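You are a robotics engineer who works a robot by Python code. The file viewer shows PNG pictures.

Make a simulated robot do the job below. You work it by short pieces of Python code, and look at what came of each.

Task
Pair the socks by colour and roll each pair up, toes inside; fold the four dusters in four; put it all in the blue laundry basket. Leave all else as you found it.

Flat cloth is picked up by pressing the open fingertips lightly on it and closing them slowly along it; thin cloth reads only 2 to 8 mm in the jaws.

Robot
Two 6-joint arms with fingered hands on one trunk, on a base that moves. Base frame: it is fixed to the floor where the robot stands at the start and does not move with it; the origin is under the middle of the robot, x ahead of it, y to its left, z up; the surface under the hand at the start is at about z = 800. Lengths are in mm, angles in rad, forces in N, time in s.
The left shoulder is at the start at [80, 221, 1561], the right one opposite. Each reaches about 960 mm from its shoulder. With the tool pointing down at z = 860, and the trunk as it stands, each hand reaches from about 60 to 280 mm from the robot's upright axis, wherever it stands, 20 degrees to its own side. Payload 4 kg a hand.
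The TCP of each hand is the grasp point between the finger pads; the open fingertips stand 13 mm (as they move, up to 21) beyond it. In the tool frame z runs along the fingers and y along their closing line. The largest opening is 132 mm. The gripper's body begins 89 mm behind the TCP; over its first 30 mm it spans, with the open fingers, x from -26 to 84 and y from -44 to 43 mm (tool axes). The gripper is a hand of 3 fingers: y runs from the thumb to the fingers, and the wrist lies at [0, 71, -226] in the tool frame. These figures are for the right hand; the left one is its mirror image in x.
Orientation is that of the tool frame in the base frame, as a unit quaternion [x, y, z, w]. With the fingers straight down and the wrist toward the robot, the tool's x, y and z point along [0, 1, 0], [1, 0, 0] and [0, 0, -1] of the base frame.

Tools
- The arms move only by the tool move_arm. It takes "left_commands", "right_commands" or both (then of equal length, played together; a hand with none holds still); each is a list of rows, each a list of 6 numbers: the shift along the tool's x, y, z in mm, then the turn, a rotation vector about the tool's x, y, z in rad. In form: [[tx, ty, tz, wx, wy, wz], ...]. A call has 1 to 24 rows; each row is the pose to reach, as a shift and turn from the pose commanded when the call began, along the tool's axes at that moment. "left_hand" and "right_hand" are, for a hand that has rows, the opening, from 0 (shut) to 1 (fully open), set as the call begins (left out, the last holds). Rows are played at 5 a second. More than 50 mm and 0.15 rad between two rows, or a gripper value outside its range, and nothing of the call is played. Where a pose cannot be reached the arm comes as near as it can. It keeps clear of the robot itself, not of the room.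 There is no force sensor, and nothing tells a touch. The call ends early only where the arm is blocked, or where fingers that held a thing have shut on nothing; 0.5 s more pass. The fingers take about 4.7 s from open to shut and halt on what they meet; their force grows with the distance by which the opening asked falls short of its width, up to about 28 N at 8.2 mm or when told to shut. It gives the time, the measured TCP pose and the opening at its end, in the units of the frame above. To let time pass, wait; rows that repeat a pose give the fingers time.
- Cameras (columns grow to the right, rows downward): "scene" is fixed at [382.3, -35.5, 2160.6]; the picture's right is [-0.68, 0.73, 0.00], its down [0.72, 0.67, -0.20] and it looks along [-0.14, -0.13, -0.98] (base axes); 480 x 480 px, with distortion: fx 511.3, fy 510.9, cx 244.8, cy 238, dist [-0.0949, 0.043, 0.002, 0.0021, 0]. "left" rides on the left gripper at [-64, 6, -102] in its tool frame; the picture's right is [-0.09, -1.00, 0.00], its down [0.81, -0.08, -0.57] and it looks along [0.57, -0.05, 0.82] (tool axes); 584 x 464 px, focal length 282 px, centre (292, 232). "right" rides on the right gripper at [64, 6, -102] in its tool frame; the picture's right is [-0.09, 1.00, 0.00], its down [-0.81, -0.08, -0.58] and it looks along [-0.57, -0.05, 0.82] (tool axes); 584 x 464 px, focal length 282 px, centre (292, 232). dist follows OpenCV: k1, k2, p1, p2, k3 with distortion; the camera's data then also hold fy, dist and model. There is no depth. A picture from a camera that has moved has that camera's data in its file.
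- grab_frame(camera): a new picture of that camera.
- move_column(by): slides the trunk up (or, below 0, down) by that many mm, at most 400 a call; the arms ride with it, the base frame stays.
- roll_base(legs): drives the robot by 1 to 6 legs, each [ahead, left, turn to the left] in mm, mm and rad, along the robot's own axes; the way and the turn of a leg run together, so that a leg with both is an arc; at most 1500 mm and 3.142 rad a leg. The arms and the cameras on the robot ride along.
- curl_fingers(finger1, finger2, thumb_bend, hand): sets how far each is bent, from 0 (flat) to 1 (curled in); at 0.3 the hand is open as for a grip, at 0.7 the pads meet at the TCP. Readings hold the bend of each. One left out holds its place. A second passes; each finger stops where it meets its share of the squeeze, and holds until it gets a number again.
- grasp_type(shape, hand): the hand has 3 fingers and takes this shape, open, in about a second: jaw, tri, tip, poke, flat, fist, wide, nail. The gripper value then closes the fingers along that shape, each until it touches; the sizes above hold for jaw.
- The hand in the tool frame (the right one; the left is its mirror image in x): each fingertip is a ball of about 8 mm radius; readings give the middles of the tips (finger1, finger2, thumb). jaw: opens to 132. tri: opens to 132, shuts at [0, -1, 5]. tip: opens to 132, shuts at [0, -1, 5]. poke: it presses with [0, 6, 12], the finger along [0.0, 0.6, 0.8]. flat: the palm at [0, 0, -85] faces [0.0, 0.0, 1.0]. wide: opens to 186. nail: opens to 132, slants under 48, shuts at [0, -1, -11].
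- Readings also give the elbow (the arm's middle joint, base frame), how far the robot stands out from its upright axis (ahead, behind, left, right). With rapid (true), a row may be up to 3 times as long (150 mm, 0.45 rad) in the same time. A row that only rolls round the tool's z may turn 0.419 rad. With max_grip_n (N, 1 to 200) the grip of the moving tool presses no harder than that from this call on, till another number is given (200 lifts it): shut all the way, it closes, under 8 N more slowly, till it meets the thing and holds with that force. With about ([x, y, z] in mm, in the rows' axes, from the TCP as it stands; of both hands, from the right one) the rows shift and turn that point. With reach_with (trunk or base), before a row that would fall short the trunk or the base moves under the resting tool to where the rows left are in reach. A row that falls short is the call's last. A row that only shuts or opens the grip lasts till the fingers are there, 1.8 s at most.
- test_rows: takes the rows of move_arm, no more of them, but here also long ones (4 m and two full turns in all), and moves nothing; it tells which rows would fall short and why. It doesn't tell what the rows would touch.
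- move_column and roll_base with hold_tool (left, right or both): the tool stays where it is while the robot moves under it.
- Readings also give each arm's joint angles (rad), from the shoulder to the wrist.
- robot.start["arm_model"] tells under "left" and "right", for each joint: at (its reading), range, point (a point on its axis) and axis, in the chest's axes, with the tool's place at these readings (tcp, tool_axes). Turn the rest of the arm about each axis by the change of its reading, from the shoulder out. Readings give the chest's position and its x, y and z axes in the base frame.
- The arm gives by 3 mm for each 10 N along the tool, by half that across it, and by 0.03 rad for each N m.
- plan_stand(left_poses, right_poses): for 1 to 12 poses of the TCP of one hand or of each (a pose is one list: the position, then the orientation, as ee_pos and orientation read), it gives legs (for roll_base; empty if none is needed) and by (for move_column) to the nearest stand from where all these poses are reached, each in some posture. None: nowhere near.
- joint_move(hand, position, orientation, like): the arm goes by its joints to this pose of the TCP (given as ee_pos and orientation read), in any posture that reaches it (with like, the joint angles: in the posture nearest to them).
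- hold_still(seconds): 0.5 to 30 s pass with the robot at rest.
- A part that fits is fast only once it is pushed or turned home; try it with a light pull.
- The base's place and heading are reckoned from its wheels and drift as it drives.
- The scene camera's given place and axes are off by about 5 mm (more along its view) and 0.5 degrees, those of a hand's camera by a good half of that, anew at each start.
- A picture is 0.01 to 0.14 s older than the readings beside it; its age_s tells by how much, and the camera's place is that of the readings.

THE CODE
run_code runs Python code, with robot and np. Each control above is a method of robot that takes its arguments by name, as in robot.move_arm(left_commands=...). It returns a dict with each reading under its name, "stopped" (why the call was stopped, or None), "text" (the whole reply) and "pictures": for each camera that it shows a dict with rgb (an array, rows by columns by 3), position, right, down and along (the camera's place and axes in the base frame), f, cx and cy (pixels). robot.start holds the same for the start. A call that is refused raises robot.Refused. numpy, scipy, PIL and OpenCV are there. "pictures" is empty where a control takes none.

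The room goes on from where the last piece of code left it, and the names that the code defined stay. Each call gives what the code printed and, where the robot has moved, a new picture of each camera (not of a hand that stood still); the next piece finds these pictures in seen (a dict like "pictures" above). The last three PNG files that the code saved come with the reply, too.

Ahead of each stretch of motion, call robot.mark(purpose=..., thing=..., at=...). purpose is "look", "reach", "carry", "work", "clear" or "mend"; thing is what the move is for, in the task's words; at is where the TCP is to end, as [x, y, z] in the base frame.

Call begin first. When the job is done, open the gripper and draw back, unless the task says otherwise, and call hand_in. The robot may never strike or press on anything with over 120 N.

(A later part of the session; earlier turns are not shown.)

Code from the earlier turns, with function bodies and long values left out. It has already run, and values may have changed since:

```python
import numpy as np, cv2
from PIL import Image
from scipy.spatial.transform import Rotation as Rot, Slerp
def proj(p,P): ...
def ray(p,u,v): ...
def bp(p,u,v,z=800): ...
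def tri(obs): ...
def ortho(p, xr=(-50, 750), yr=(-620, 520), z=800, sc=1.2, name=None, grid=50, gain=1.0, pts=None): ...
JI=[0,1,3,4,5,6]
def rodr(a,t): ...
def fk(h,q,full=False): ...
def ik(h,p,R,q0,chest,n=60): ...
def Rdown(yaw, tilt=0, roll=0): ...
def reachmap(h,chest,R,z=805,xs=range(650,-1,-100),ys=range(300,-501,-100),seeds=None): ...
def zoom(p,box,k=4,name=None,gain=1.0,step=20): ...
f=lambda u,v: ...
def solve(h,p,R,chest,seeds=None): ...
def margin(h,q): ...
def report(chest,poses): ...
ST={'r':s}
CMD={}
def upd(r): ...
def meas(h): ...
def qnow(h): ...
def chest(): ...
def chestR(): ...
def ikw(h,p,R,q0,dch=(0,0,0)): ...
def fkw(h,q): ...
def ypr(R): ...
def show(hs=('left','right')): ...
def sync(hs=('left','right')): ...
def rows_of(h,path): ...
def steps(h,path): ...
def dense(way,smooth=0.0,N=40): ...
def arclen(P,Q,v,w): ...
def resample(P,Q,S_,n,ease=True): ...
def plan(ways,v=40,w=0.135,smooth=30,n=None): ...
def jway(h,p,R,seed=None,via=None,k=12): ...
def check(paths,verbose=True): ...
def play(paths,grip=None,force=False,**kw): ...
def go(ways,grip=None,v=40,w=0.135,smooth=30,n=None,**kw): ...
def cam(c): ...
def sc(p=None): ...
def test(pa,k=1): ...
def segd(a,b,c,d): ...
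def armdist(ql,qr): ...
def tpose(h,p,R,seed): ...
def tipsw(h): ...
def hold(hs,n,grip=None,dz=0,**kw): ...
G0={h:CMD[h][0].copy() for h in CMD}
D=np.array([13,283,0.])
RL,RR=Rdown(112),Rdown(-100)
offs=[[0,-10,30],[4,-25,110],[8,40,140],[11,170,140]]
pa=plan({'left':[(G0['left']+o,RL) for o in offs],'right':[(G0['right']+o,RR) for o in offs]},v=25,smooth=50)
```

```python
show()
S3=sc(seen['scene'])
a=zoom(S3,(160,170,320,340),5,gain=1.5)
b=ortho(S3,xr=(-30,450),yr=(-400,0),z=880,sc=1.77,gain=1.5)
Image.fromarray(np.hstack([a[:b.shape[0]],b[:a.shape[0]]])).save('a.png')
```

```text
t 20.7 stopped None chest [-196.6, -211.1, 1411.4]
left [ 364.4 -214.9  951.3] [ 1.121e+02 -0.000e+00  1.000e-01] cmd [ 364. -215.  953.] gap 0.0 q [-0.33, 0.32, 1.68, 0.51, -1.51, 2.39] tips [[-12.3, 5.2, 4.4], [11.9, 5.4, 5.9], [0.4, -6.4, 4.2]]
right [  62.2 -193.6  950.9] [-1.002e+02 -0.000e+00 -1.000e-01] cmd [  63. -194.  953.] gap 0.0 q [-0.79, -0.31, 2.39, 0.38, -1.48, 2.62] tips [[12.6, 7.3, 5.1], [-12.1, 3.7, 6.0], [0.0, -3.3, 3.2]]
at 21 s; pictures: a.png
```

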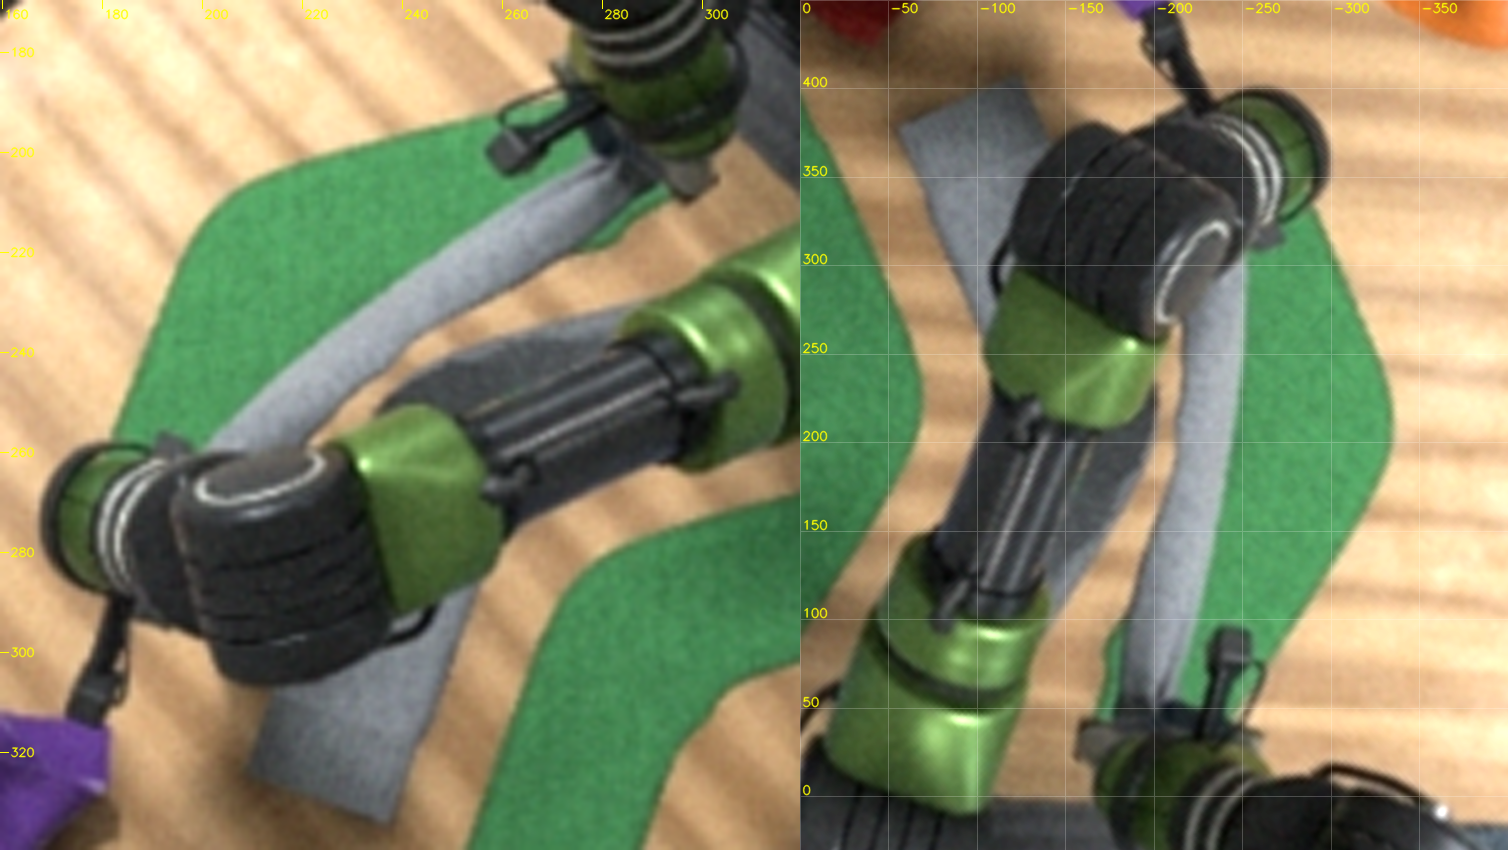

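```python
offs=[[12,200,120],[13,235,92],[13,265,52],[13,281,20],[13,284,8]]
pa=plan({'left':[(G0['left']+o,RL) for o in offs],'right':[(G0['right']+o,RR) for o in offs]},v=18,smooth=20); check(pa)
t=robot.test_rows(**{h+'_commands':rows_of(h,pa[h]) for h in pa})['text']; print(t[:300])
if t.startswith('every'): play(pa); show()
```

```text
left n 11 err 0.1@10 margin 0.50 dq 0.04 step 18 0.000 zmin 821 wrist xmax 340 ymax -35 zmin 1047 qend [-0.1, 0.21, 1.45, 0.62, -1.34, 2.01]
right n 11 err 0.1@10 margin 0.20 dq 0.06 step 18 0.000 zmin 821 wrist xmax 53 ymax -150 zmin 1047 qend [-1.02, -0.14, 1.85, 0.28, -1.07, 2.71]
every row is in reach
left fingertips at the last pose, as now bent (base frame): [[376.0, -93.0, 815.0], [353.0, -101.0, 814.0], [369.0, -108.0, 816.0]]
right fingertips at the last pose, as now bent (base frame): [[75.0, -89.0, 814.0], [52.0, -82.0, 814.0], [65.0, -76.0, 816.0]]
t 23.5 stopped None chest [-196.8, -210.5, 1411.4]
left [ 366.7 -101.   820.1] [1.121e+02 1.000e-01 1.000e-01] cmd [ 366. -101.  821.] gap 0.0 q [-0.09, 0.21, 1.46, 0.63, -1.34, 2.01] tips [[-12.3, 5.2, 4.4], [11.9, 5.4, 5.9], [0.4, -6.4, 4.2]]
right [ 64.7 -80.1 819.3] [-100.2    0.     0. ] cmd [ 65. -80. 821.] gap 0.0 q [-1.03, -0.14, 1.85, 0.27, -1.06, 2.72] tips [[12.6, 7.3, 5.1], [-12.1, 3.7, 6.0], [0.0, -3.3, 3.2]]
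at 23 s; pictures: scene, right, left
```

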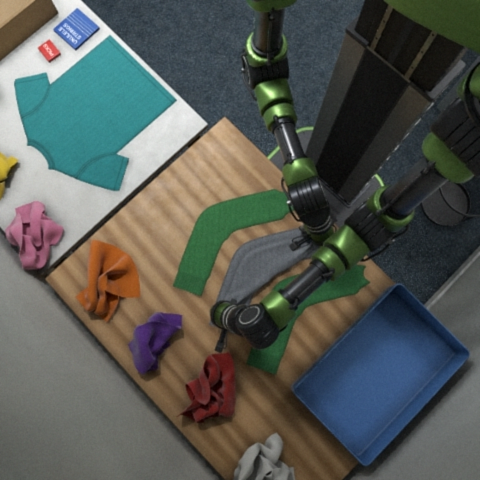

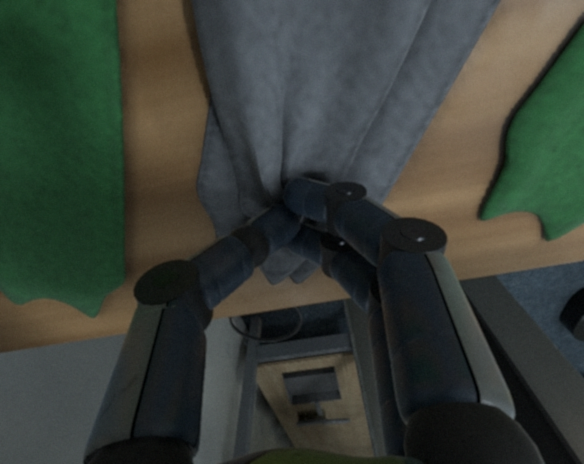

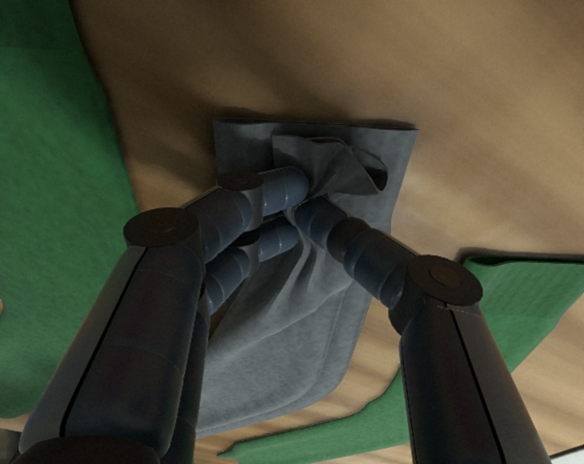

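```python
robot.mark(purpose='clear',thing='grey sock',at=[65,-100,890])
hold(['left','right'],5,{'left':0.29,'right':0.29},dz=-1); show()
keep={'Lr':cam('left'),'Rr':cam('right')}
go({'left':[(CMD['left'][0]+[0,0,40],RL),(CMD['left'][0]+[0,-5,75],RL)],'right':[(CMD['right'][0]+[0,0,40],RR),(CMD['right'][0]+[0,-20,70],RR)]},v=30); show()
Image.fromarray(np.hstack([keep['Lr']['rgb'],keep['Rr']['rgb']])).save('a.png')
```

```text
t 25.6 stopped None chest [-196.6, -210.3, 1411.4]
left [ 366.8 -101.3  818.8] [1.121e+02 1.000e-01 1.000e-01] cmd [ 366. -101.  820.] gap 41.0 q [-0.09, 0.21, 1.45, 0.63, -1.34, 2.01] tips [[-11.9, 27.7, 5.1], [11.5, 28.4, 5.0], [0.3, -28.9, 3.3]]
right [ 64.1 -79.9 818.7] [-1.002e+02 -1.000e-01  0.000e+00] cmd [ 65. -80. 820.] gap 37.5 q [-1.03, -0.14, 1.85, 0.26, -1.06, 2.72] tips [[12.6, 27.7, 5.3], [-12.6, 26.7, 5.0], [-1.1, -28.0, 4.5]]
t 27.0 stopped None chest [-196.5, -210.4, 1411.4]
left [ 366.8 -106.2  893. ] [1.121e+02 1.000e-01 1.000e-01] cmd [ 366. -106.  895.] gap 41.0 q [-0.1, 0.23, 1.65, 0.6, -1.5, 2.14] tips [[-11.9, 27.7, 5.1], [11.9, 27.5, 4.8], [0.3, -28.9, 3.3]]
right [ 64.1 -99.9 887.8] [-1.002e+02 -0.000e+00 -1.000e-01] cmd [  65. -100.  890.] gap 37.5 q [-1.0, -0.16, 2.07, 0.26, -1.26, 2.75] tips [[12.3, 26.4, 5.3], [-12.6, 26.7, 5.0], [-0.6, -28.4, 4.3]]
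at 27 s; pictures: scene, right, left, a.png
```

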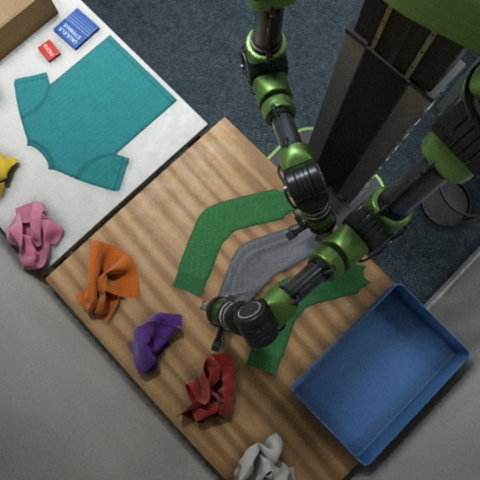

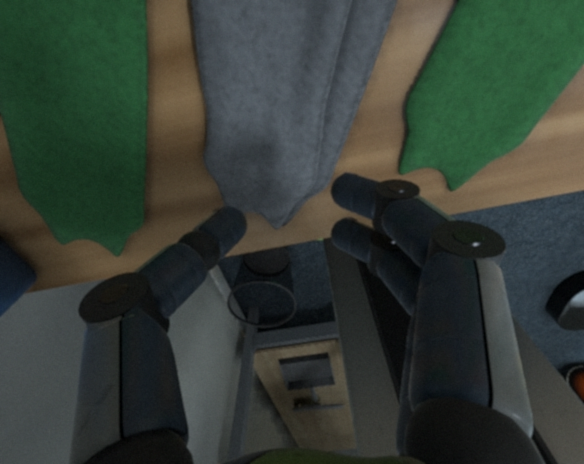

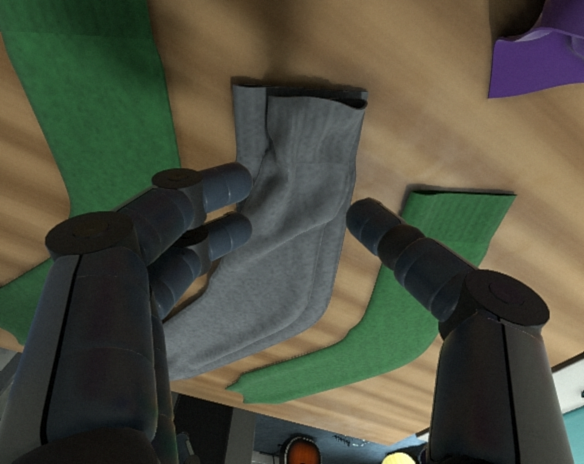

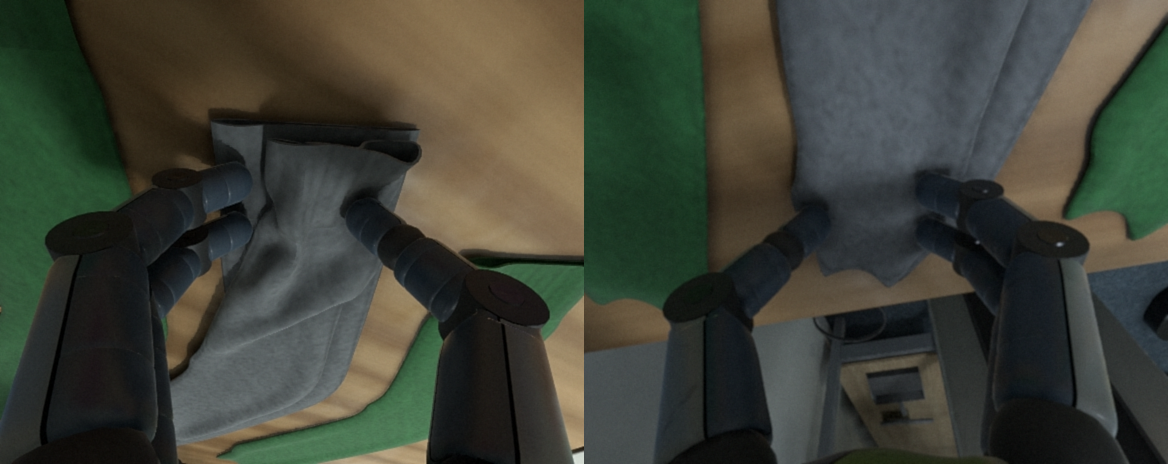

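```python
def tiltrange(h,p,yaw,ch):
    o=solve(h,p,Rdown(yaw),ch)
    if not o: return None
    res=[]
    for sg in (-1,1):
        q=o[0];last=0
        for t in range(5,61,5):
            q,e=ik(h,p,Rdown(yaw,sg*t),q,np.array(ch,float))
            if e>1 or q[1]<-0.6: break
            last=t
        res.append(sg*last)
    return res
path2=[((30,-68),-30),((100,-110),-30),((170,-152),-22),((225,-163),0),((290,-140),22),((380,-100),22)]
for ch in ([-197,-211,1411],[-197,-70,1411],[-260,-211,1380],[-140,-70,1420]):
  for dy,nm in ((0,'pos2'),(-141,'pos3')):
    print(ch,nm)
    for h in ('right','left'):
        print('   ',h,'A',[tiltrange(h,[x,y+dy,825],hd+180,ch) for (x,y),hd in path2],' B',[tiltrange(h,[x,y+dy,825],hd,ch) for (x,y),hd in path2])
```

```text
[-197, -211, 1411] pos2
    right A [[-60, 25], [-60, 50], [-60, 60], [-60, 60], [-45, 60], [-25, 60]]  B [[-60, 55], [-60, 30], None, None, None, None]
    left A [None, None, [-10, 35], [-60, 60], [-60, 60], [-45, 60]]  B [None, None, None, None, None, None]
[-197, -211, 1411] pos3
    right A [[-60, 25], [-60, 50], [-60, 60], [-60, 60], None, None]  B [[-60, 10], None, None, None, None, None]
    left A [[-60, 15], [-60, 60], [-60, 60], [-55, 60], [-55, 60], [-35, 60]]  B [None, None, None, None, [-60, 20], [-60, 0]]
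[-197, -70, 1411] pos2
    right A [[-60, 25], [-60, 50], [-60, 60], [-60, 60], None, None]  B [[-60, 10], None, None, None, None, None]
    left A [[-60, 15], [-60, 60], [-60, 60], [-55, 60], [-55, 60], [-35, 60]]  B [None, None, None, None, [-60, 20], [-60, 0]]
[-197, -70, 1411] pos3
    right A [[0, 0], [-60, 5], [-60, 20], None, [-60, 60], [-45, 60]]  B [None, None, None, None, None, None]
    left A [[-60, 60], [-55, 60], [-40, 60], [-35, 60], [-30, 40], [-10, 35]]  B [None, None, None, [-60, 0], None, None]
[-260, -211, 1380] pos2
    right A [[-60, 45], [-60, 60], [-60, 60], [-55, 60], [-35, 60], [-15, 60]]  B [[-60, 40], [-60, 10], None, None, None, None]
    left A [[-25, 0], [-5, 20], None, [-60, 60], [-55, 60], [-35, 60]]  B [None, None, None, None, None, [-60, 0]]
[-260, -211, 1380] pos3
    right A [[-60, 45], [-60, 60], [-60, 60], [-60, 60], None, None]  B [None, None, None, None, None, None]
    left A [[-60, 20], [-60, 60], [-55, 60], [-50, 60], [-45, 60], [-25, 60]]  B [None, None, None, None, [-60, 10], None]
[-140, -70, 1420] pos2
    right A [[-60, 5], [-60, 30], [-60, 60], [-60, 60], None, None]  B [[-60, 25], [-60, 0], None, None, None, None]
    left A [[-60, 15], [-60, 60], [-60, 60], [-60, 60], [-60, 60], [-50, 60]]  B [None, None, None, None, [-60, 0], [-60, 15]]
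[-140, -70, 1420] pos3
    right A [[0, 0], [0, 0], [-60, 0], None, [-60, 60], [-55, 60]]  B [None, None, None, None, None, None]
    left A [[-60, 40], [-60, 60], [-45, 60], [-45, 60], [-45, 40], [-30, 45]]  B [None, None, None, [-60, 10], [-60, 10], None]
at 27 s; pictures: none, as the robot has not moved
```

```python
robot.mark(purpose='reach',thing='green sock',at=[64,41,888])
upd(robot.roll_base(legs=[[0,135,0]])); sync(); show(); print(ST['r']['robot x, y, heading'])
L2,R2=cam('left'),cam('right')
a=ortho(L2,xr=(260,460),yr=(-80,160),z=804,sc=2.5,grid=20,gain=1.3,pts=tipsw('left'));b=ortho(R2,xr=(-30,170),yr=(-80,160),z=804,sc=2.5,grid=20,gain=1.3,pts=tipsw('right'))
Image.fromarray(np.hstack([a,b])).save('a.png')
ortho(sc(),xr=(-30,450),yr=(-400,160),z=804,sc=1.6,gain=1.3,name='b.png');
```

```text
t 29.1 stopped None chest [-196.0, -74.4, 1411.4]
left [366.9  31.3 893.5] [1.121e+02 1.000e-01 1.000e-01] cmd [366.9  31.3 893.5] gap 40.8 q [-0.1, 0.22, 1.65, 0.6, -1.51, 2.14] tips [[-11.9, 27.7, 5.1], [11.9, 27.5, 4.8], [0.3, -28.9, 3.3]]
right [ 64.8  37.1 887.9] [-1.001e+02 -0.000e+00 -1.000e-01] cmd [ 64.8  37.1 887.9] gap 37.5 q [-1.0, -0.16, 2.07, 0.26, -1.26, 2.75] tips [[12.3, 26.4, 5.3], [-12.6, 26.7, 5.0], [-0.6, -28.4, 4.3]]
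[-199.2, -74.1, -0.007]
at 29 s; pictures: scene, right, left, a.png, b.png
```

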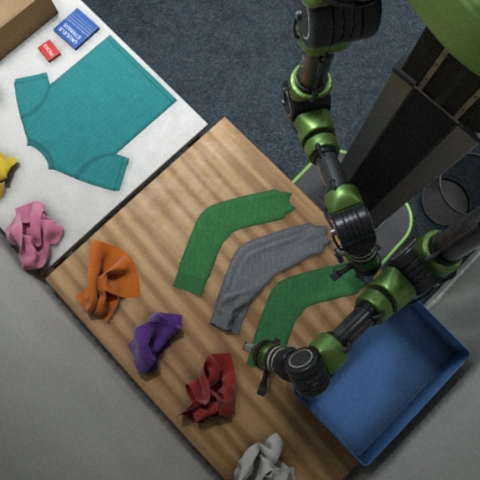

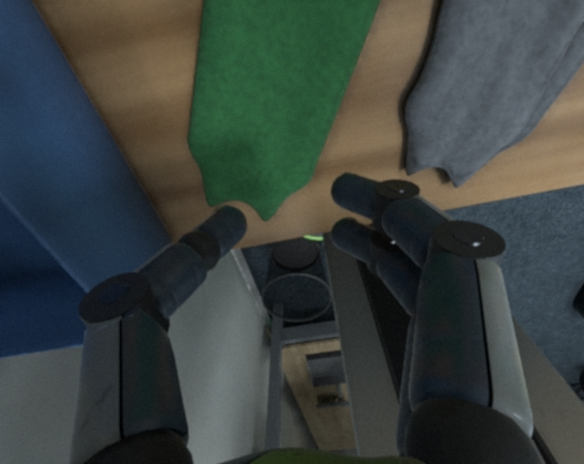

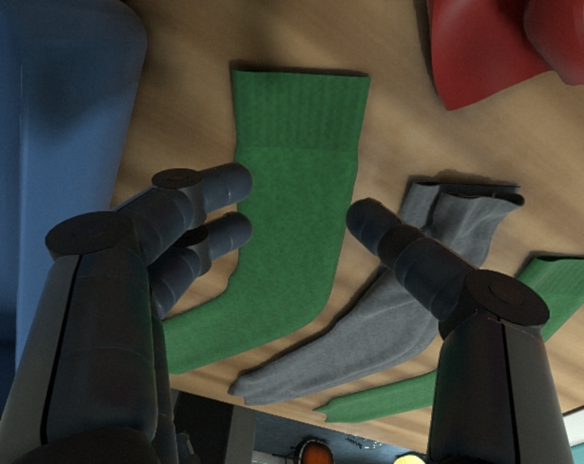

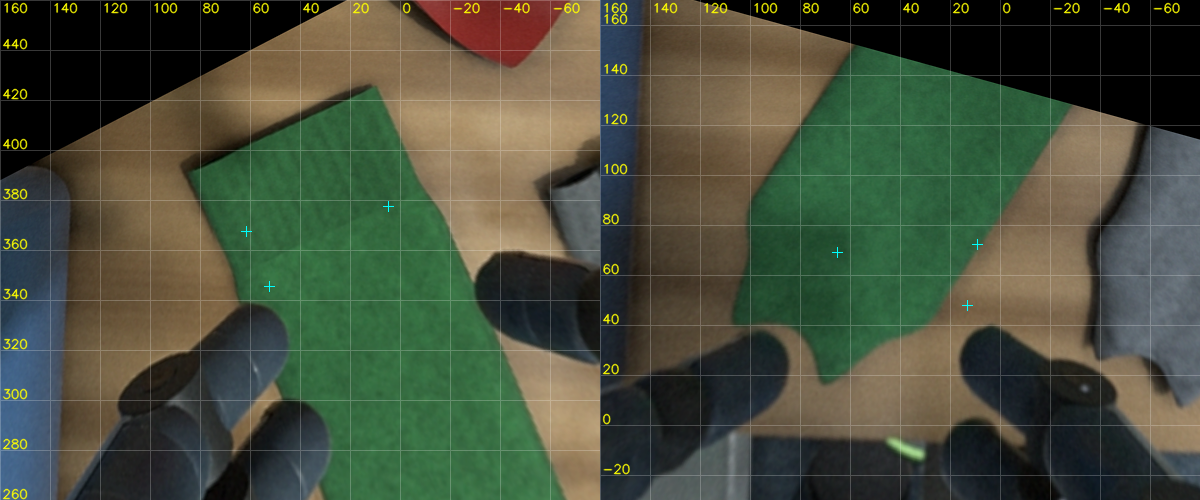

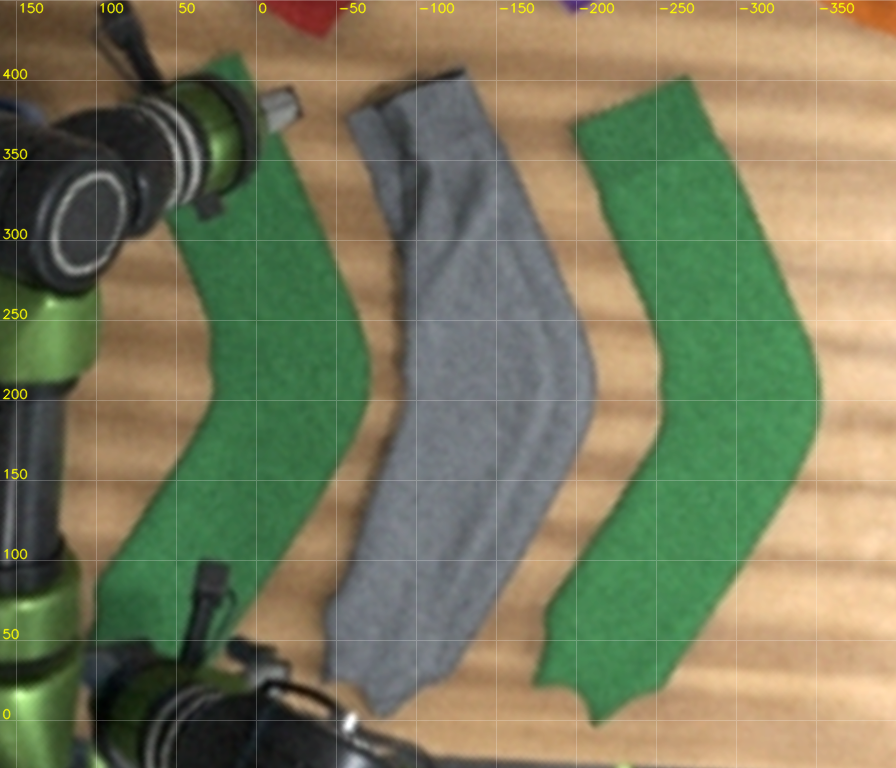

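```python
robot.mark(purpose='reach',thing='green sock',at=[70,57,814])
go({'left':[([375,35,835],RL),([375,35,814],RL)],'right':[([70,57,835],RR),([70,57,814],RR)]},grip={'left':0.25,'right':0.26},v=18); show()
hold(['left','right'],5,{'left':0,'right':0},dz=-1); show()
G0={h:CMD[h][0].copy() for h in CMD}
offs=[[0,-10,30],[4,-25,110],[5,-90,140],[5,-300,140],[-5,-385,132]]
pa=plan({'left':[(G0['left']+o,RL) for o in offs],'right':[(G0['right']+o,RR if i<3 else Rdown(-112,10)) for i,o in enumerate(offs)]},v=30,smooth=50); ok=check(pa)
t=robot.test_rows(**{h+'_commands':rows_of(h,pa[h]) for h in pa})['text']; print(t[:400])
```

```text
t 30.9 stopped None chest [-196.8, -73.9, 1411.6]
left [375.1  35.4 815.5] [1.121e+02 1.000e-01 0.000e+00] cmd [375.  35. 814.] gap 33.0 q [-0.09, 0.23, 1.41, 0.63, -1.32, 2.0] tips [[-11.8, 24.6, 5.8], [12.9, 23.4, 5.1], [-0.1, -24.4, 4.1]]
right [ 70.   57.7 815.9] [-100.1    0.     0. ] cmd [ 70.  57. 814.] gap 35.0 q [-1.02, -0.13, 1.83, 0.28, -1.05, 2.7] tips [[12.1, 24.8, 4.3], [-12.9, 25.9, 5.0], [0.0, -26.6, 3.5]]
t 34.5 stopped None chest [-197.0, -73.8, 1411.4]
left [375.2  35.5 815.6] [1.121e+02 1.000e-01 0.000e+00] cmd [375.  35. 813.] gap 0.0 q [-0.09, 0.23, 1.41, 0.63, -1.32, 2.0] tips [[-12.6, 4.8, 4.4], [12.0, 5.4, 4.8], [-0.3, -4.9, 3.7]]
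right [ 70.6  58.2 815.9] [-100.1    0.2   -0. ] cmd [ 70.  57. 813.] gap 0.0 q [-1.02, -0.13, 1.83, 0.28, -1.05, 2.7] tips [[11.8, 6.4, 4.4], [-12.2, 5.7, 5.1], [-0.1, -6.3, 3.5]]
left n 17 err 0.3@0 margin 0.36 dq 0.12 step 30 0.000 zmin 830 wrist xmax 353 ymax 95 zmin 1056 qend [-0.75, 0.78, 0.9, 0.32, -1.05, 2.64]
right n 17 err 33.8@16 margin 0.00 dq 0.21 step 30 0.039 zmin 830 wrist xmax 62 ymax -18 zmin 1056 qend [0.75, -0.46, 2.42, 0.97, -2.01, 1.67]
right hand would fall short: row 14, 15, 16, 17 (row 14: the arm would meet the robot's body; short by 27.0 mm and 0.017 rad; the last pose is in reach with the trunk moved by -500.0 mm; with reach_with the robot looks for a place from which the rows are in reach)
left fingertips at the last pose, as now bent (base frame): [[379.0, -341.0, 940.0], [357.0, -350.0, 940.0], [372.0, -354.0, 942.0]]
ri
at 35 s; pictures: scene, right, left
```

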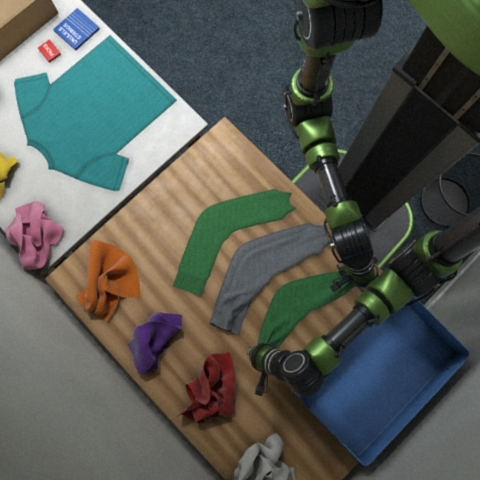

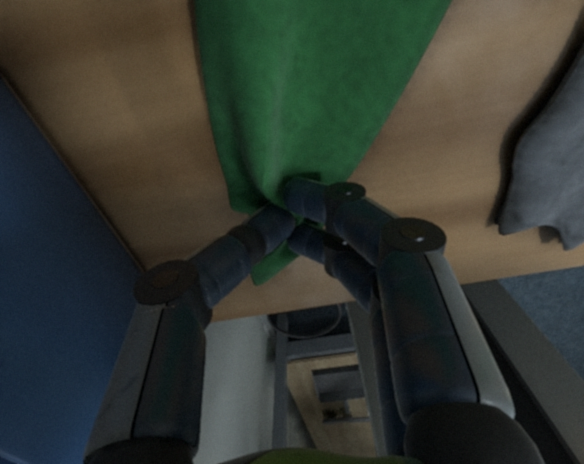

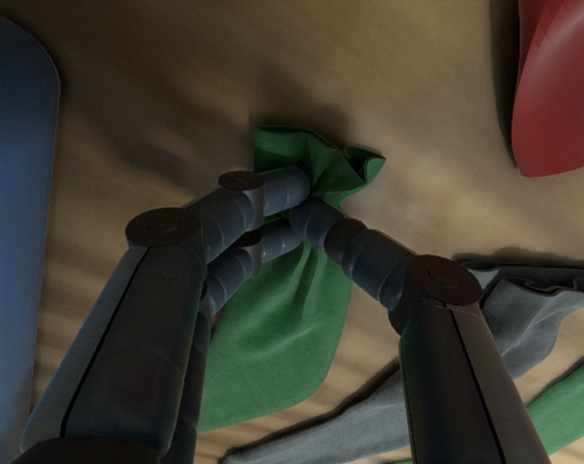

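```python
for p in ([72,-340,945],[62,-325,928],[58,-292,903]):
    out=[]
    for yw in (-100,-115,-130):
        for tl in (0,-15,-30):
            for rl in (-15,0,15):
                q,e=ikw('right',p,Rdown(yw,tl,rl),[0.1,-0.5,2.3,0.7,-1.6,1.9])
                if e<1: out.append((round(margin('right',q),2),yw,tl,rl,np.round(q,2).tolist()))
    print(p)
    for o in sorted(out,key=lambda o:abs(o[1]+100)+abs(o[2])+abs(o[3]))[:9]: print('   ',o)
```

```text
[72, -340, 945]
    (np.float64(0.01), -100, 0, 15, [0.71, -0.57, 2.5, 0.8, -2.0, 1.26])
    (np.float64(0.0), -115, 0, 0, [0.59, -0.45, 2.46, 0.78, -2.01, 1.76])
    (np.float64(0.0), -100, -15, 15, [0.34, -0.63, 2.57, 0.49, -1.77, 1.41])
    (np.float64(0.01), -100, -30, 0, [-0.02, -0.42, 2.46, 0.19, -2.0, 1.85])
    (np.float64(0.02), -115, 0, 15, [0.66, -0.65, 2.54, 0.75, -1.76, 1.45])
    (np.float64(0.06), -115, -15, 0, [0.28, -0.43, 2.49, 0.47, -1.95, 1.92])
    (np.float64(0.07), -130, 0, 0, [0.6, -0.51, 2.5, 0.72, -1.83, 1.92])
    (np.float64(0.01), -100, -30, 15, [-0.07, -0.63, 2.55, 0.14, -1.68, 1.7])
    (np.float64(0.03), -115, -30, 0, [-0.0, -0.38, 2.44, 0.17, -1.98, 2.08])
[62, -325, 928]
    (np.float64(0.08), -100, 0, 15, [0.67, -0.64, 2.49, 0.77, -1.91, 1.22])
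    (np.float64(0.05), -100, -15, 0, [0.22, -0.49, 2.47, 0.48, -1.96, 1.71])
    (np.float64(0.08), -115, 0, 0, [0.56, -0.52, 2.45, 0.75, -1.93, 1.72])
    (np.float64(0.02), -100, -15, 15, [0.26, -0.7, 2.54, 0.46, -1.66, 1.44])
    (np.float64(0.09), -100, -30, 0, [-0.1, -0.47, 2.44, 0.18, -1.92, 1.91])
    (np.float64(0.05), -115, 0, 15, [0.61, -0.72, 2.52, 0.74, -1.66, 1.42])
    (np.float64(0.09), -115, -15, 0, [0.22, -0.5, 2.47, 0.45, -1.85, 1.94])
    (np.float64(0.08), -130, 0, 0, [0.55, -0.58, 2.48, 0.7, -1.74, 1.89])
    (np.float64(0.05), -100, -30, 15, [-0.19, -0.67, 2.52, 0.11, -1.59, 1.8])
[58, -292, 903]
    (np.float64(0.08), -100, 0, 0, [0.39, -0.53, 2.39, 0.73, -1.92, 1.6])
    (np.float64(0.12), -100, 0, 15, [0.49, -0.72, 2.45, 0.75, -1.7, 1.27])
    (np.float64(0.15), -100, -15, 0, [0.05, -0.54, 2.42, 0.45, -1.8, 1.82])
    (np.float64(0.15), -115, 0, 0, [0.4, -0.59, 2.42, 0.71, -1.74, 1.76])
    (np.float64(0.08), -100, -15, 15, [0.0, -0.74, 2.48, 0.4, -1.46, 1.63])
    (np.float64(0.19), -100, -30, 0, [-0.27, -0.49, 2.37, 0.16, -1.81, 2.06])
    (np.float64(0.03), -115, 0, -15, [0.4, -0.42, 2.29, 0.78, -1.98, 1.98])
    (np.float64(0.1), -115, 0, 15, [0.37, -0.79, 2.47, 0.69, -1.42, 1.52])
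    (np.float64(0.14), -115, -15, 0, [0.04, -0.55, 2.42, 0.41, -1.69, 2.05])
at 35 s; pictures: none, as the robot has not moved
```

```python
offs=[([0,-10,30],RR),([4,-25,110],RR),([10,-90,140],RR),([12,-280,138],Rdown(-108,-18)),([8,-398,130],Rdown(-114,-27)),([-3,-384,114],Rdown(-112,-24)),([-11,-350,88],Rdown(-107,-16)),([-15,-314,50],Rdown(-102,-7)),([-16,-290,20],RR),([-16,-284,8],RR)]
pa1=plan({'left':[(G0['left']+o,RL) for o,R in offs[:5]],'right':[(G0['right']+o,R) for o,R in offs[:5]]},v=30,smooth=50); ok=check(pa1)
t=robot.test_rows(**{h+'_commands':rows_of(h,pa1[h]) for h in pa1})['text']; print(t[:300])
if t.startswith('every') and ok:
    robot.mark(purpose='carry',thing='green sock',at=(G0['right']+offs[-1][0]).tolist())
    play(pa1); keep['S']=sc()
    pa=plan({'left':[(G0['left']+o,RL) for o,R in offs[5:]],'right':[(G0['right']+o,R) for o,R in offs[5:]]},v=18,smooth=20); ok=check(pa)
    t=robot.test_rows(**{h+'_commands':rows_of(h,pa[h]) for h in pa})['text']; print(t[:300])
    if t.startswith('every') and ok: play(pa)
    show()
    ortho(sc(),xr=(-30,450),yr=(-450,60),z=808,sc=1.6,gain=1.3,name='b.png');
```

```text
left n 18 err 0.2@0 margin 0.39 dq 0.15 step 29 0.000 zmin 829 wrist xmax 360 ymax 95 zmin 1055 qend [-0.75, 0.86, 0.73, 0.33, -0.97, 2.61]
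right n 18 err 0.3@0 margin 0.04 dq 0.10 step 29 0.052 zmin 829 wrist xmax 94 ymax -18 zmin 1055 qend [0.05, -0.38, 2.44, 0.23, -1.97, 2.03]
every row is in reach
left fingertips at the last pose, as now bent (base frame): [[392.0, -354.0, 938.0], [370.0, -363.0, 938.0], [385.0, -367.0, 940.0]]
right fingertips at the last pose, as now bent (base frame): [[86.0, -353.0, 941.0], [64.0, -342.0, 941.0], [79.0, -338.0, 937.0]]
left n 11 err 0.3@9 margin 0.39 dq 0.07 step 17 0.000 zmin 821 wrist xmax 352 ymax -183 zmin 1047 qend [-0.63, 0.52, 0.98, 0.43, -0.94, 2.43]
right n 11 err 0.3@0 margin 0.08 dq 0.06 step 17 0.064 zmin 821 wrist xmax 87 ymax -297 zmin 1047 qend [0.01, -0.6, 2.18, 0.69, -1.48, 1.7]
every row is in reach
left fingertips at the last pose, as now bent (base frame): [[369.0, -240.0, 816.0], [346.0, -249.0, 816.0], [361.0, -253.0, 818.0]]
right fingertips at the last pose, as now bent (base frame): [[65.0, -235.0, 816.0], [41.0, -230.0, 816.0], [55.0, -221.0, 817.0]]
t 43.4 stopped None chest [-196.5, -75.4, 1411.4]
left [ 359.5 -248.6  821.5] [ 1.121e+02 -0.000e+00  1.000e-01] cmd [ 359. -249.  821.] gap 0.0 q [-0.63, 0.51, 1.01, 0.43, -0.94, 2.44] tips [[-11.9, 3.5, 4.8], [11.7, 3.3, 5.1], [-0.3, -4.9, 3.7]]
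right [  54.4 -227.8  821.2] [-1.001e+02 -0.000e+00 -1.000e-01] cmd [  54. -227.  821.] gap 0.0 q [0.0, -0.61, 2.19, 0.69, -1.47, 1.71] tips [[11.8, 6.4, 4.4], [-12.2, 5.7, 5.1], [-0.1, -6.3, 3.5]]
at 43 s; pictures: scene, right, left, b.png
```

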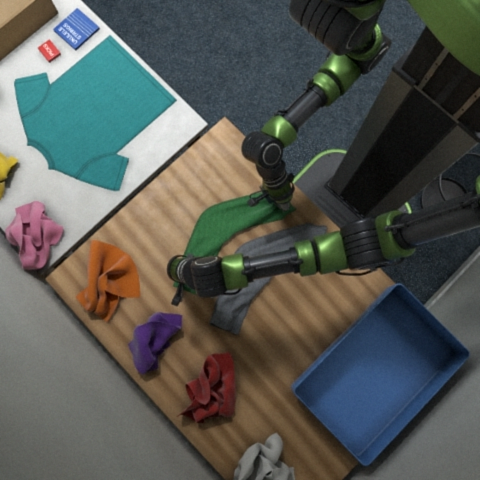

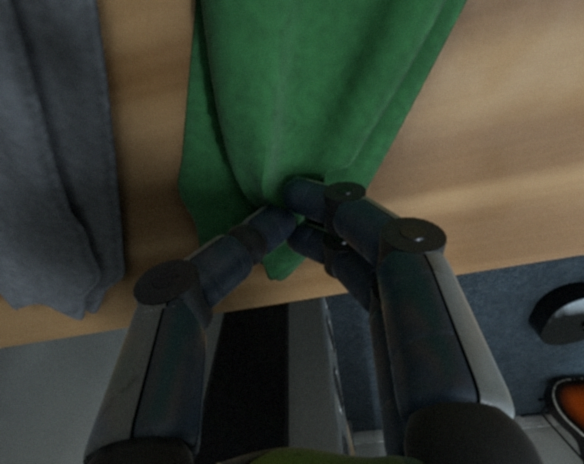

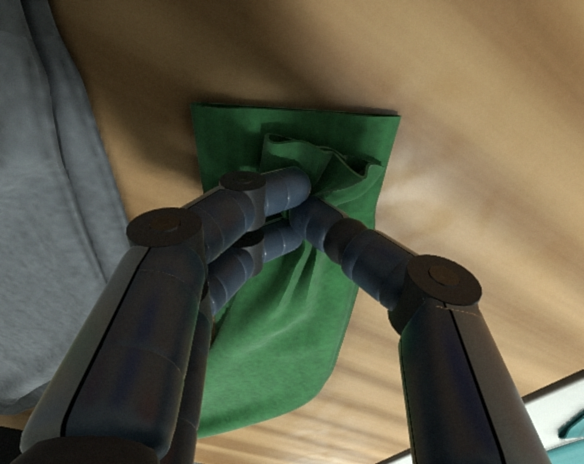

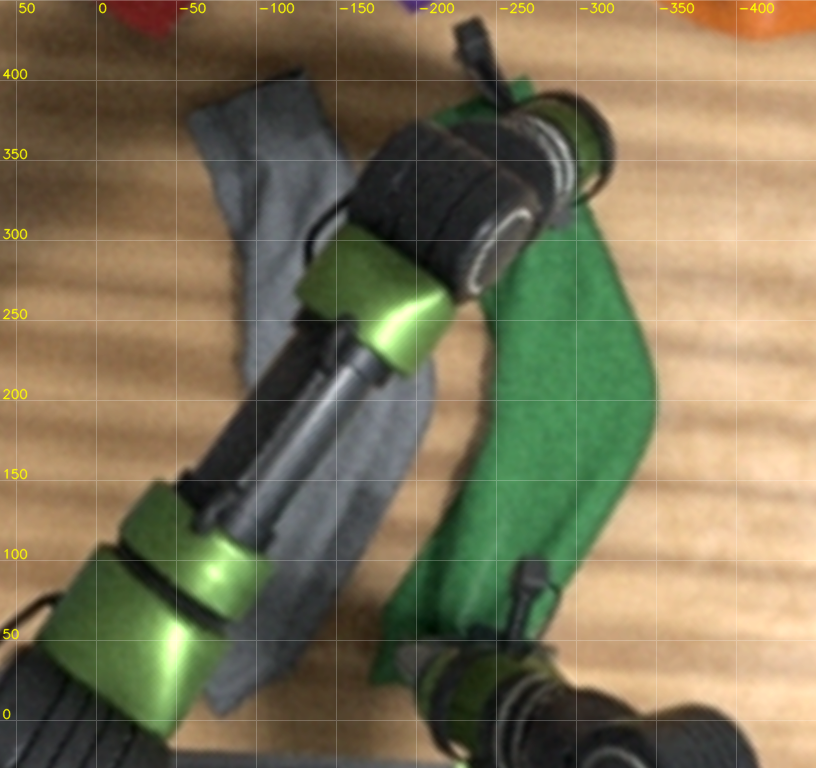

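```python
robot.mark(purpose='clear',thing='green sock',at=[200,-450,870])
hold(['left','right'],4,{'left':0.28,'right':0.28},dz=-1.5)
pl0=CMD['left'][0].copy();pr0=CMD['right'][0].copy()
pa=plan({'left':[(pl0+[0,0,45],RL),([310,-230,910],Rdown(100)),([270,-215,930],Rdown(80))],'right':[(pr0+[0,0,45],RR),([120,-320,885],Rdown(-125)),([230,-450,865],Rdown(-175))]},v=40,smooth=60); ok=check(pa)
t=robot.test_rows(**{h+'_commands':rows_of(h,pa[h]) for h in pa})['text']; print(t[:300])
if t.startswith('every') and ok:
    a={h:pa[h][:2] for h in pa}; play(pa); show()
ortho(sc(),xr=(-30,450),yr=(-450,60),z=808,sc=1.6,gain=1.3,name='b.png');
```

```text
left n 12 err 0.3@10 margin 0.43 dq 0.09 step 19 0.064 zmin 831 wrist xmax 332 ymax -145 zmin 1057 qend [-0.63, 0.35, 1.58, 0.62, -1.57, 2.14]
right n 12 err 0.0@2 margin 0.26 dq 0.12 step 34 0.130 zmin 843 wrist xmax 160 ymax -298 zmin 1068 qend [0.52, -0.14, 1.98, 0.4, -1.26, 2.52]
right hand would fall short: row 4, 5, 6, 7, 8, 9, 10, 11, 12 (row 4: the arm would meet the robot's body; short by 36.0 mm and 0.14 rad; another posture of the arm reaches the last pose; with reach_with the robot looks for a place from which the rows are in reach)
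left fingertips at the last pose,
at 46 s; pictures: scene, right, left, b.png
```

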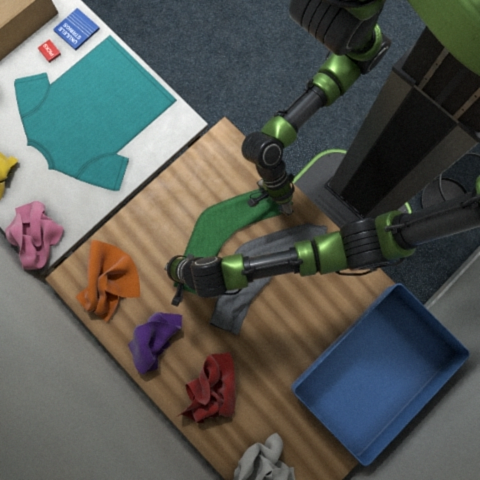

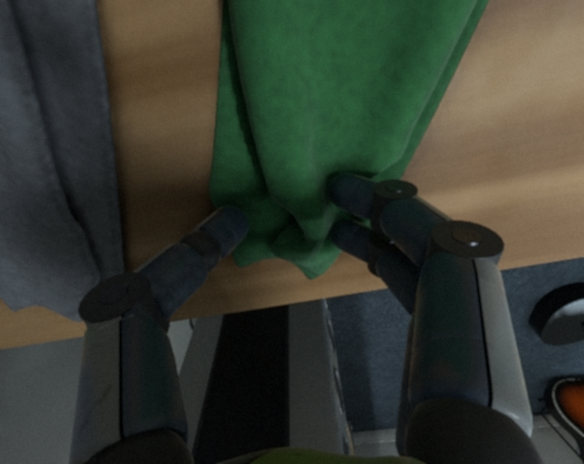

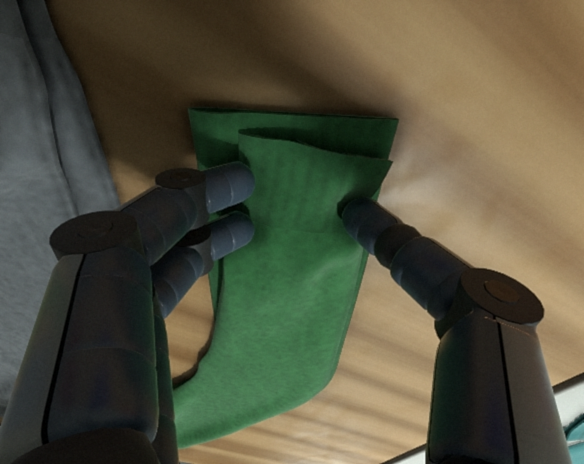

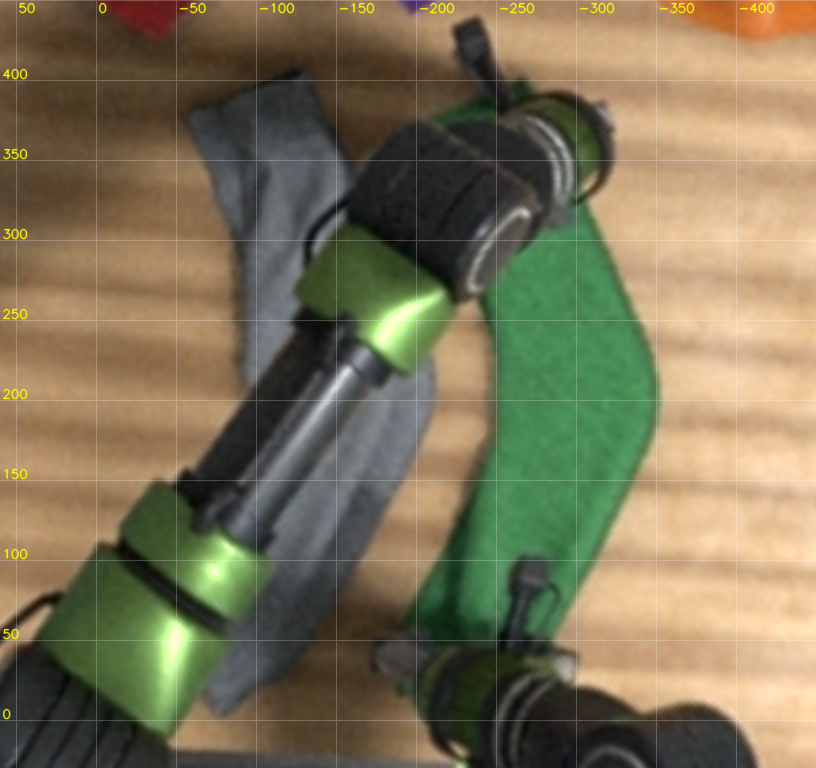

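```python
def trygo(ways,grip=None,v=40,w=0.135,smooth=30,n=None,verbose=False,**kw):
    pa=plan(ways,v,w,smooth,n); ok=check(pa,verbose)
    N=len(next(iter(pa.values())));k=-(-N//24);idx=list(range(N-1,-1,-k))[::-1]
    t=robot.test_rows(**{h+'_commands':rows_of(h,[pa[h][i] for i in idx]) for h in pa})['text']
    if t.startswith('every') : play(pa,grip,force=True,**kw); return ST['r']['stopped'] is None
    print('NOT PLAYED:',[l[:260] for l in t.split('\n') if 'fingertips' not in l]); return False
trygo({'left':[(pl0+[0,0,45],RL),([330,-190,915],Rdown(100)),([300,-150,935],Rdown(80))],'right':[(pr0+[5,0,45],RR),([170,-290,885],Rdown(-115)),([250,-455,865],Rdown(-175))]},smooth=50); show()
ortho(sc(),xr=(-30,450),yr=(-450,60),z=808,sc=1.6,gain=1.3,name='b.png');
```

```text
t 49.4 stopped None chest [-195.7, -75.2, 1411.4]
left [ 299.9 -149.6  935.4] [80.2 -0.1 -0.2] cmd [ 300. -150.  935.] gap 37.2 q [-0.48, 0.31, 1.65, 0.66, -1.68, 2.05] tips [[-12.5, 26.8, 5.7], [11.7, 26.7, 3.8], [-0.4, -27.8, 3.7]]
right [ 250.6 -454.5  864.7] [-174.8    0.     0. ] cmd [ 250. -455.  865.] gap 37.0 q [0.5, -0.1, 1.95, 0.39, -1.26, 2.54] tips [[12.0, 26.0, 5.1], [-11.8, 26.4, 5.4], [0.0, -28.7, 4.1]]
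at 49 s; pictures: scene, right, left, b.png
```

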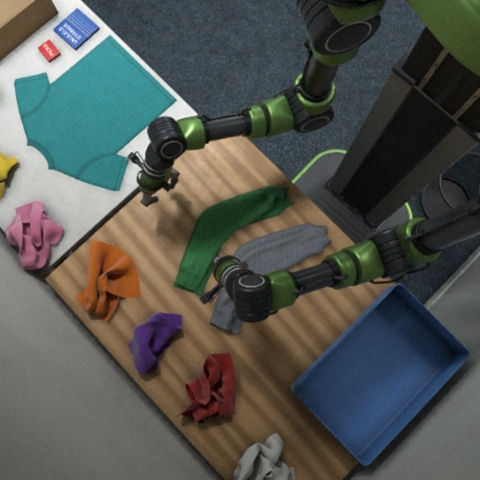

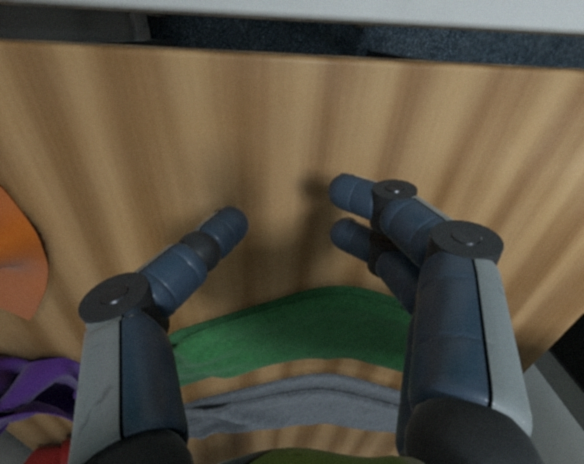

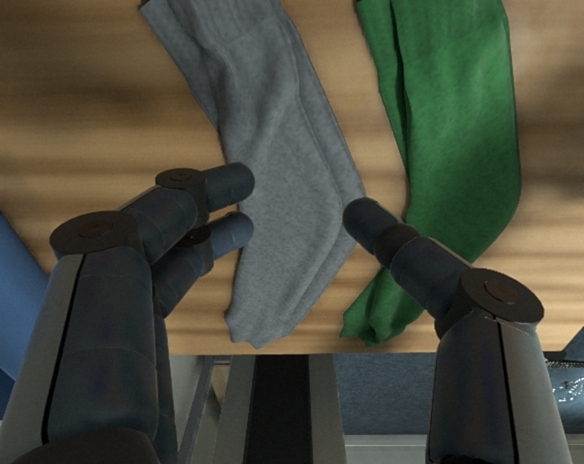

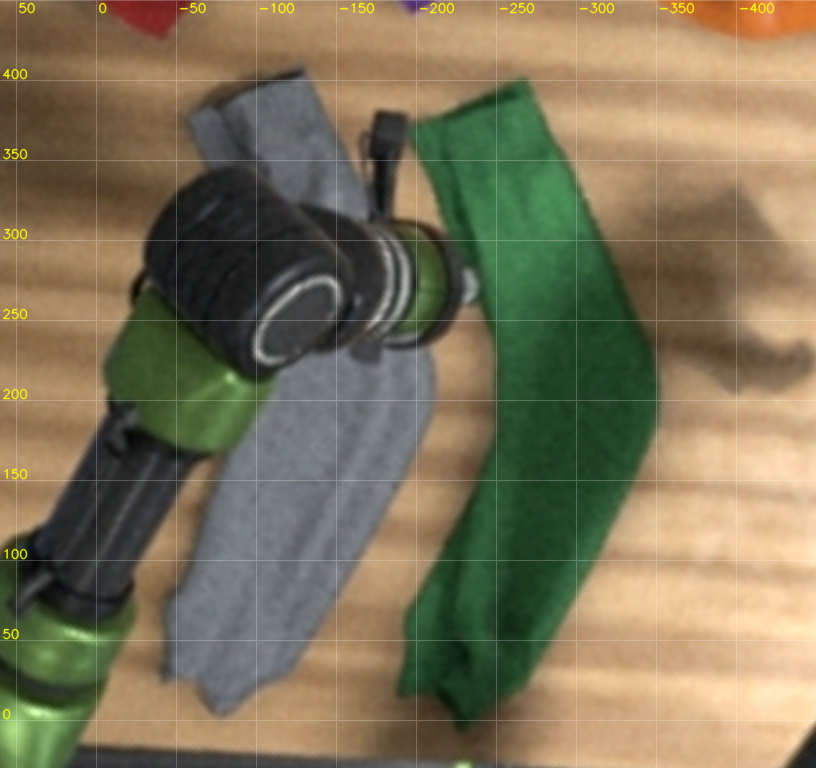

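```python
def jpreview(h,p,R,seed):
    q1,e=ikw(h,p,R,seed);q0=qnow(h)
    P=np.array([fkw(h,q0+(q1-q0)*t)[0] for t in np.linspace(0,1,11)]); print('err',round(e,1),np.round(q1,2),np.round(P).astype(int).tolist()); return q1
def jmove(h,p,R,q1):
    like=np.zeros(7);like[JI]=q1
    r=upd(robot.joint_move(hand=h,position=list(map(float,p)),orientation=Rot.from_matrix(R).as_quat().tolist(),like=like.tolist())); CMD[h]=(np.array(p,float),R)
    if r['stopped']: print('STOPPED',r['stopped']); sync([h])
    return r
q1=jpreview('left',[18,-226,890],Rdown(160,8),[-1,0,1.6,-0.4,-1.1,-2.3])
```

```text
err 0.1 [-1.45 -0.09  1.97 -0.73 -1.46 -2.12] [[297, -148, 936], [311, -171, 928], [315, -205, 933], [300, -248, 944], [264, -290, 952], [212, -323, 953], [150, -339, 943], [91, -334, 925], [46, -308, 904], [22, -269, 890], [18, -226, 890]]
at 49 s; pictures: none, as the robot has not moved
```

```python
robot.mark(purpose='reach',thing='green socks, toes',at=[22,-228,818])
jmove('left',[18,-226,890],Rdown(160,8),q1); show()
L2=cam('left')
ortho(L2,xr=(-50,150),yr=(-340,-130),z=806,sc=3,grid=20,gain=1.5,pts=tipsw('left'),name='a.png');
```

```text
t 54.8 stopped None chest [-196.9, -75.2, 1411.4]
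left [  18.  -225.6  890.2] [ 1.599e+02  8.000e+00 -1.000e-01] cmd [  18. -226.  890.] gap 37.2 q [-1.45, -0.1, 1.98, -0.73, -1.46, -2.12] tips [[-12.5, 26.8, 5.7], [11.7, 26.7, 3.8], [-0.4, -27.8, 3.7]]
right [ 250.5 -454.3  864.7] [-174.9    0.    -0.2] cmd [ 250. -455.  865.] gap 37.0 q [0.5, -0.1, 1.94, 0.39, -1.26, 2.54] tips [[12.0, 26.0, 5.1], [-11.8, 26.4, 5.4], [0.0, -28.7, 4.1]]
at 55 s; pictures: scene, left, a.png
```

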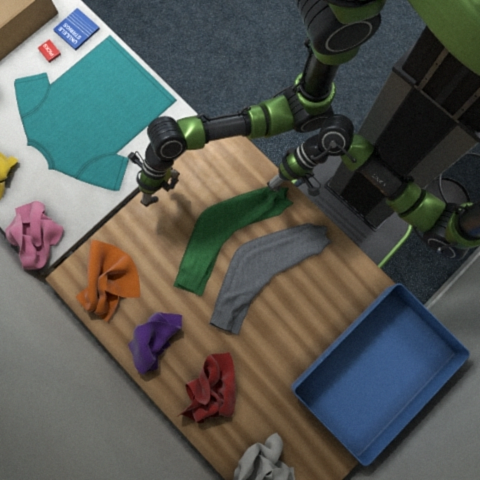

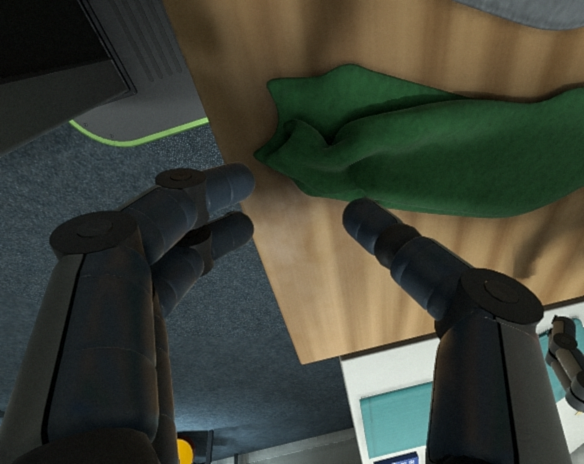

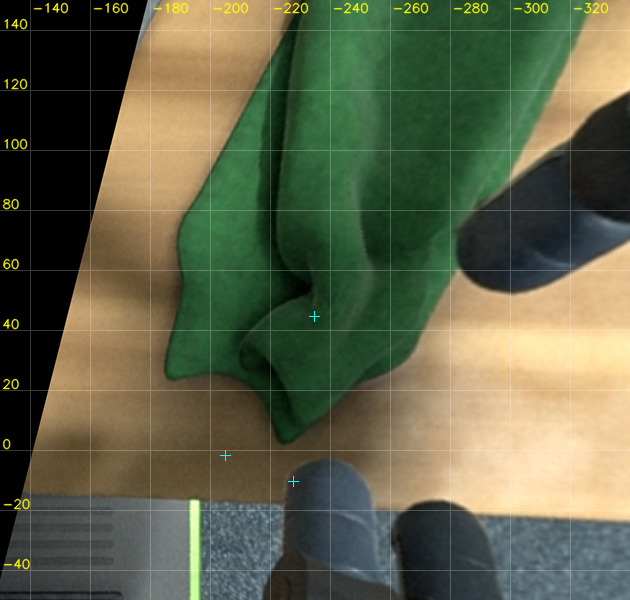

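```python
def hv(hd): return np.array([np.cos(np.radians(hd)),np.sin(np.radians(hd)),0])
UP=np.array([0,0,1.])
R0=Rdown(160,8); p0=np.array([37,-231,817.])
trygo({'left':[(p0+[-6,2,25],R0),(p0,R0)]},v=22); show(['left'])
keep['a']=cam('left')
robot.mark(purpose='work',thing='green socks, roll from the toes',at=[100,-254,832])
p1=p0+17*hv(-20)-2*UP
play({'left':[(p0+(p1-p0)*min(1,(i+1)/6),R0) for i in range(7)]},{'left':0}); show(['left'])
Image.fromarray(np.hstack([zoom(keep['a'],(120,60,480,340),2,gain=1.8,step=0),zoom(cam('left'),(120,60,480,340),2,gain=1.8,step=0)])).save('a.png')
```

```text
t 56.4 stopped None chest [-197.3, -75.0, 1411.5]
left [  36.6 -231.2  819.3] [159.8   7.8   0. ] cmd [  37. -231.  817.] gap 37.2 q [-1.4, -0.09, 1.77, -0.74, -1.27, -2.02] tips [[-12.5, 26.8, 5.7], [12.0, 25.9, 4.8], [-0.4, -27.8, 3.7]]
t 58.5 stopped None chest [-197.4, -75.0, 1411.4]
left [  52.4 -236.7  817.7] [1.598e+02 8.000e+00 1.000e-01] cmd [  53.  -236.8  815. ] gap 0.0 q [-1.36, -0.07, 1.74, -0.73, -1.24, -2.04] tips [[-12.0, 9.5, 7.0], [12.2, 7.1, 5.6], [0.2, -12.2, 5.4]]
at 59 s; pictures: scene, left, a.png
```

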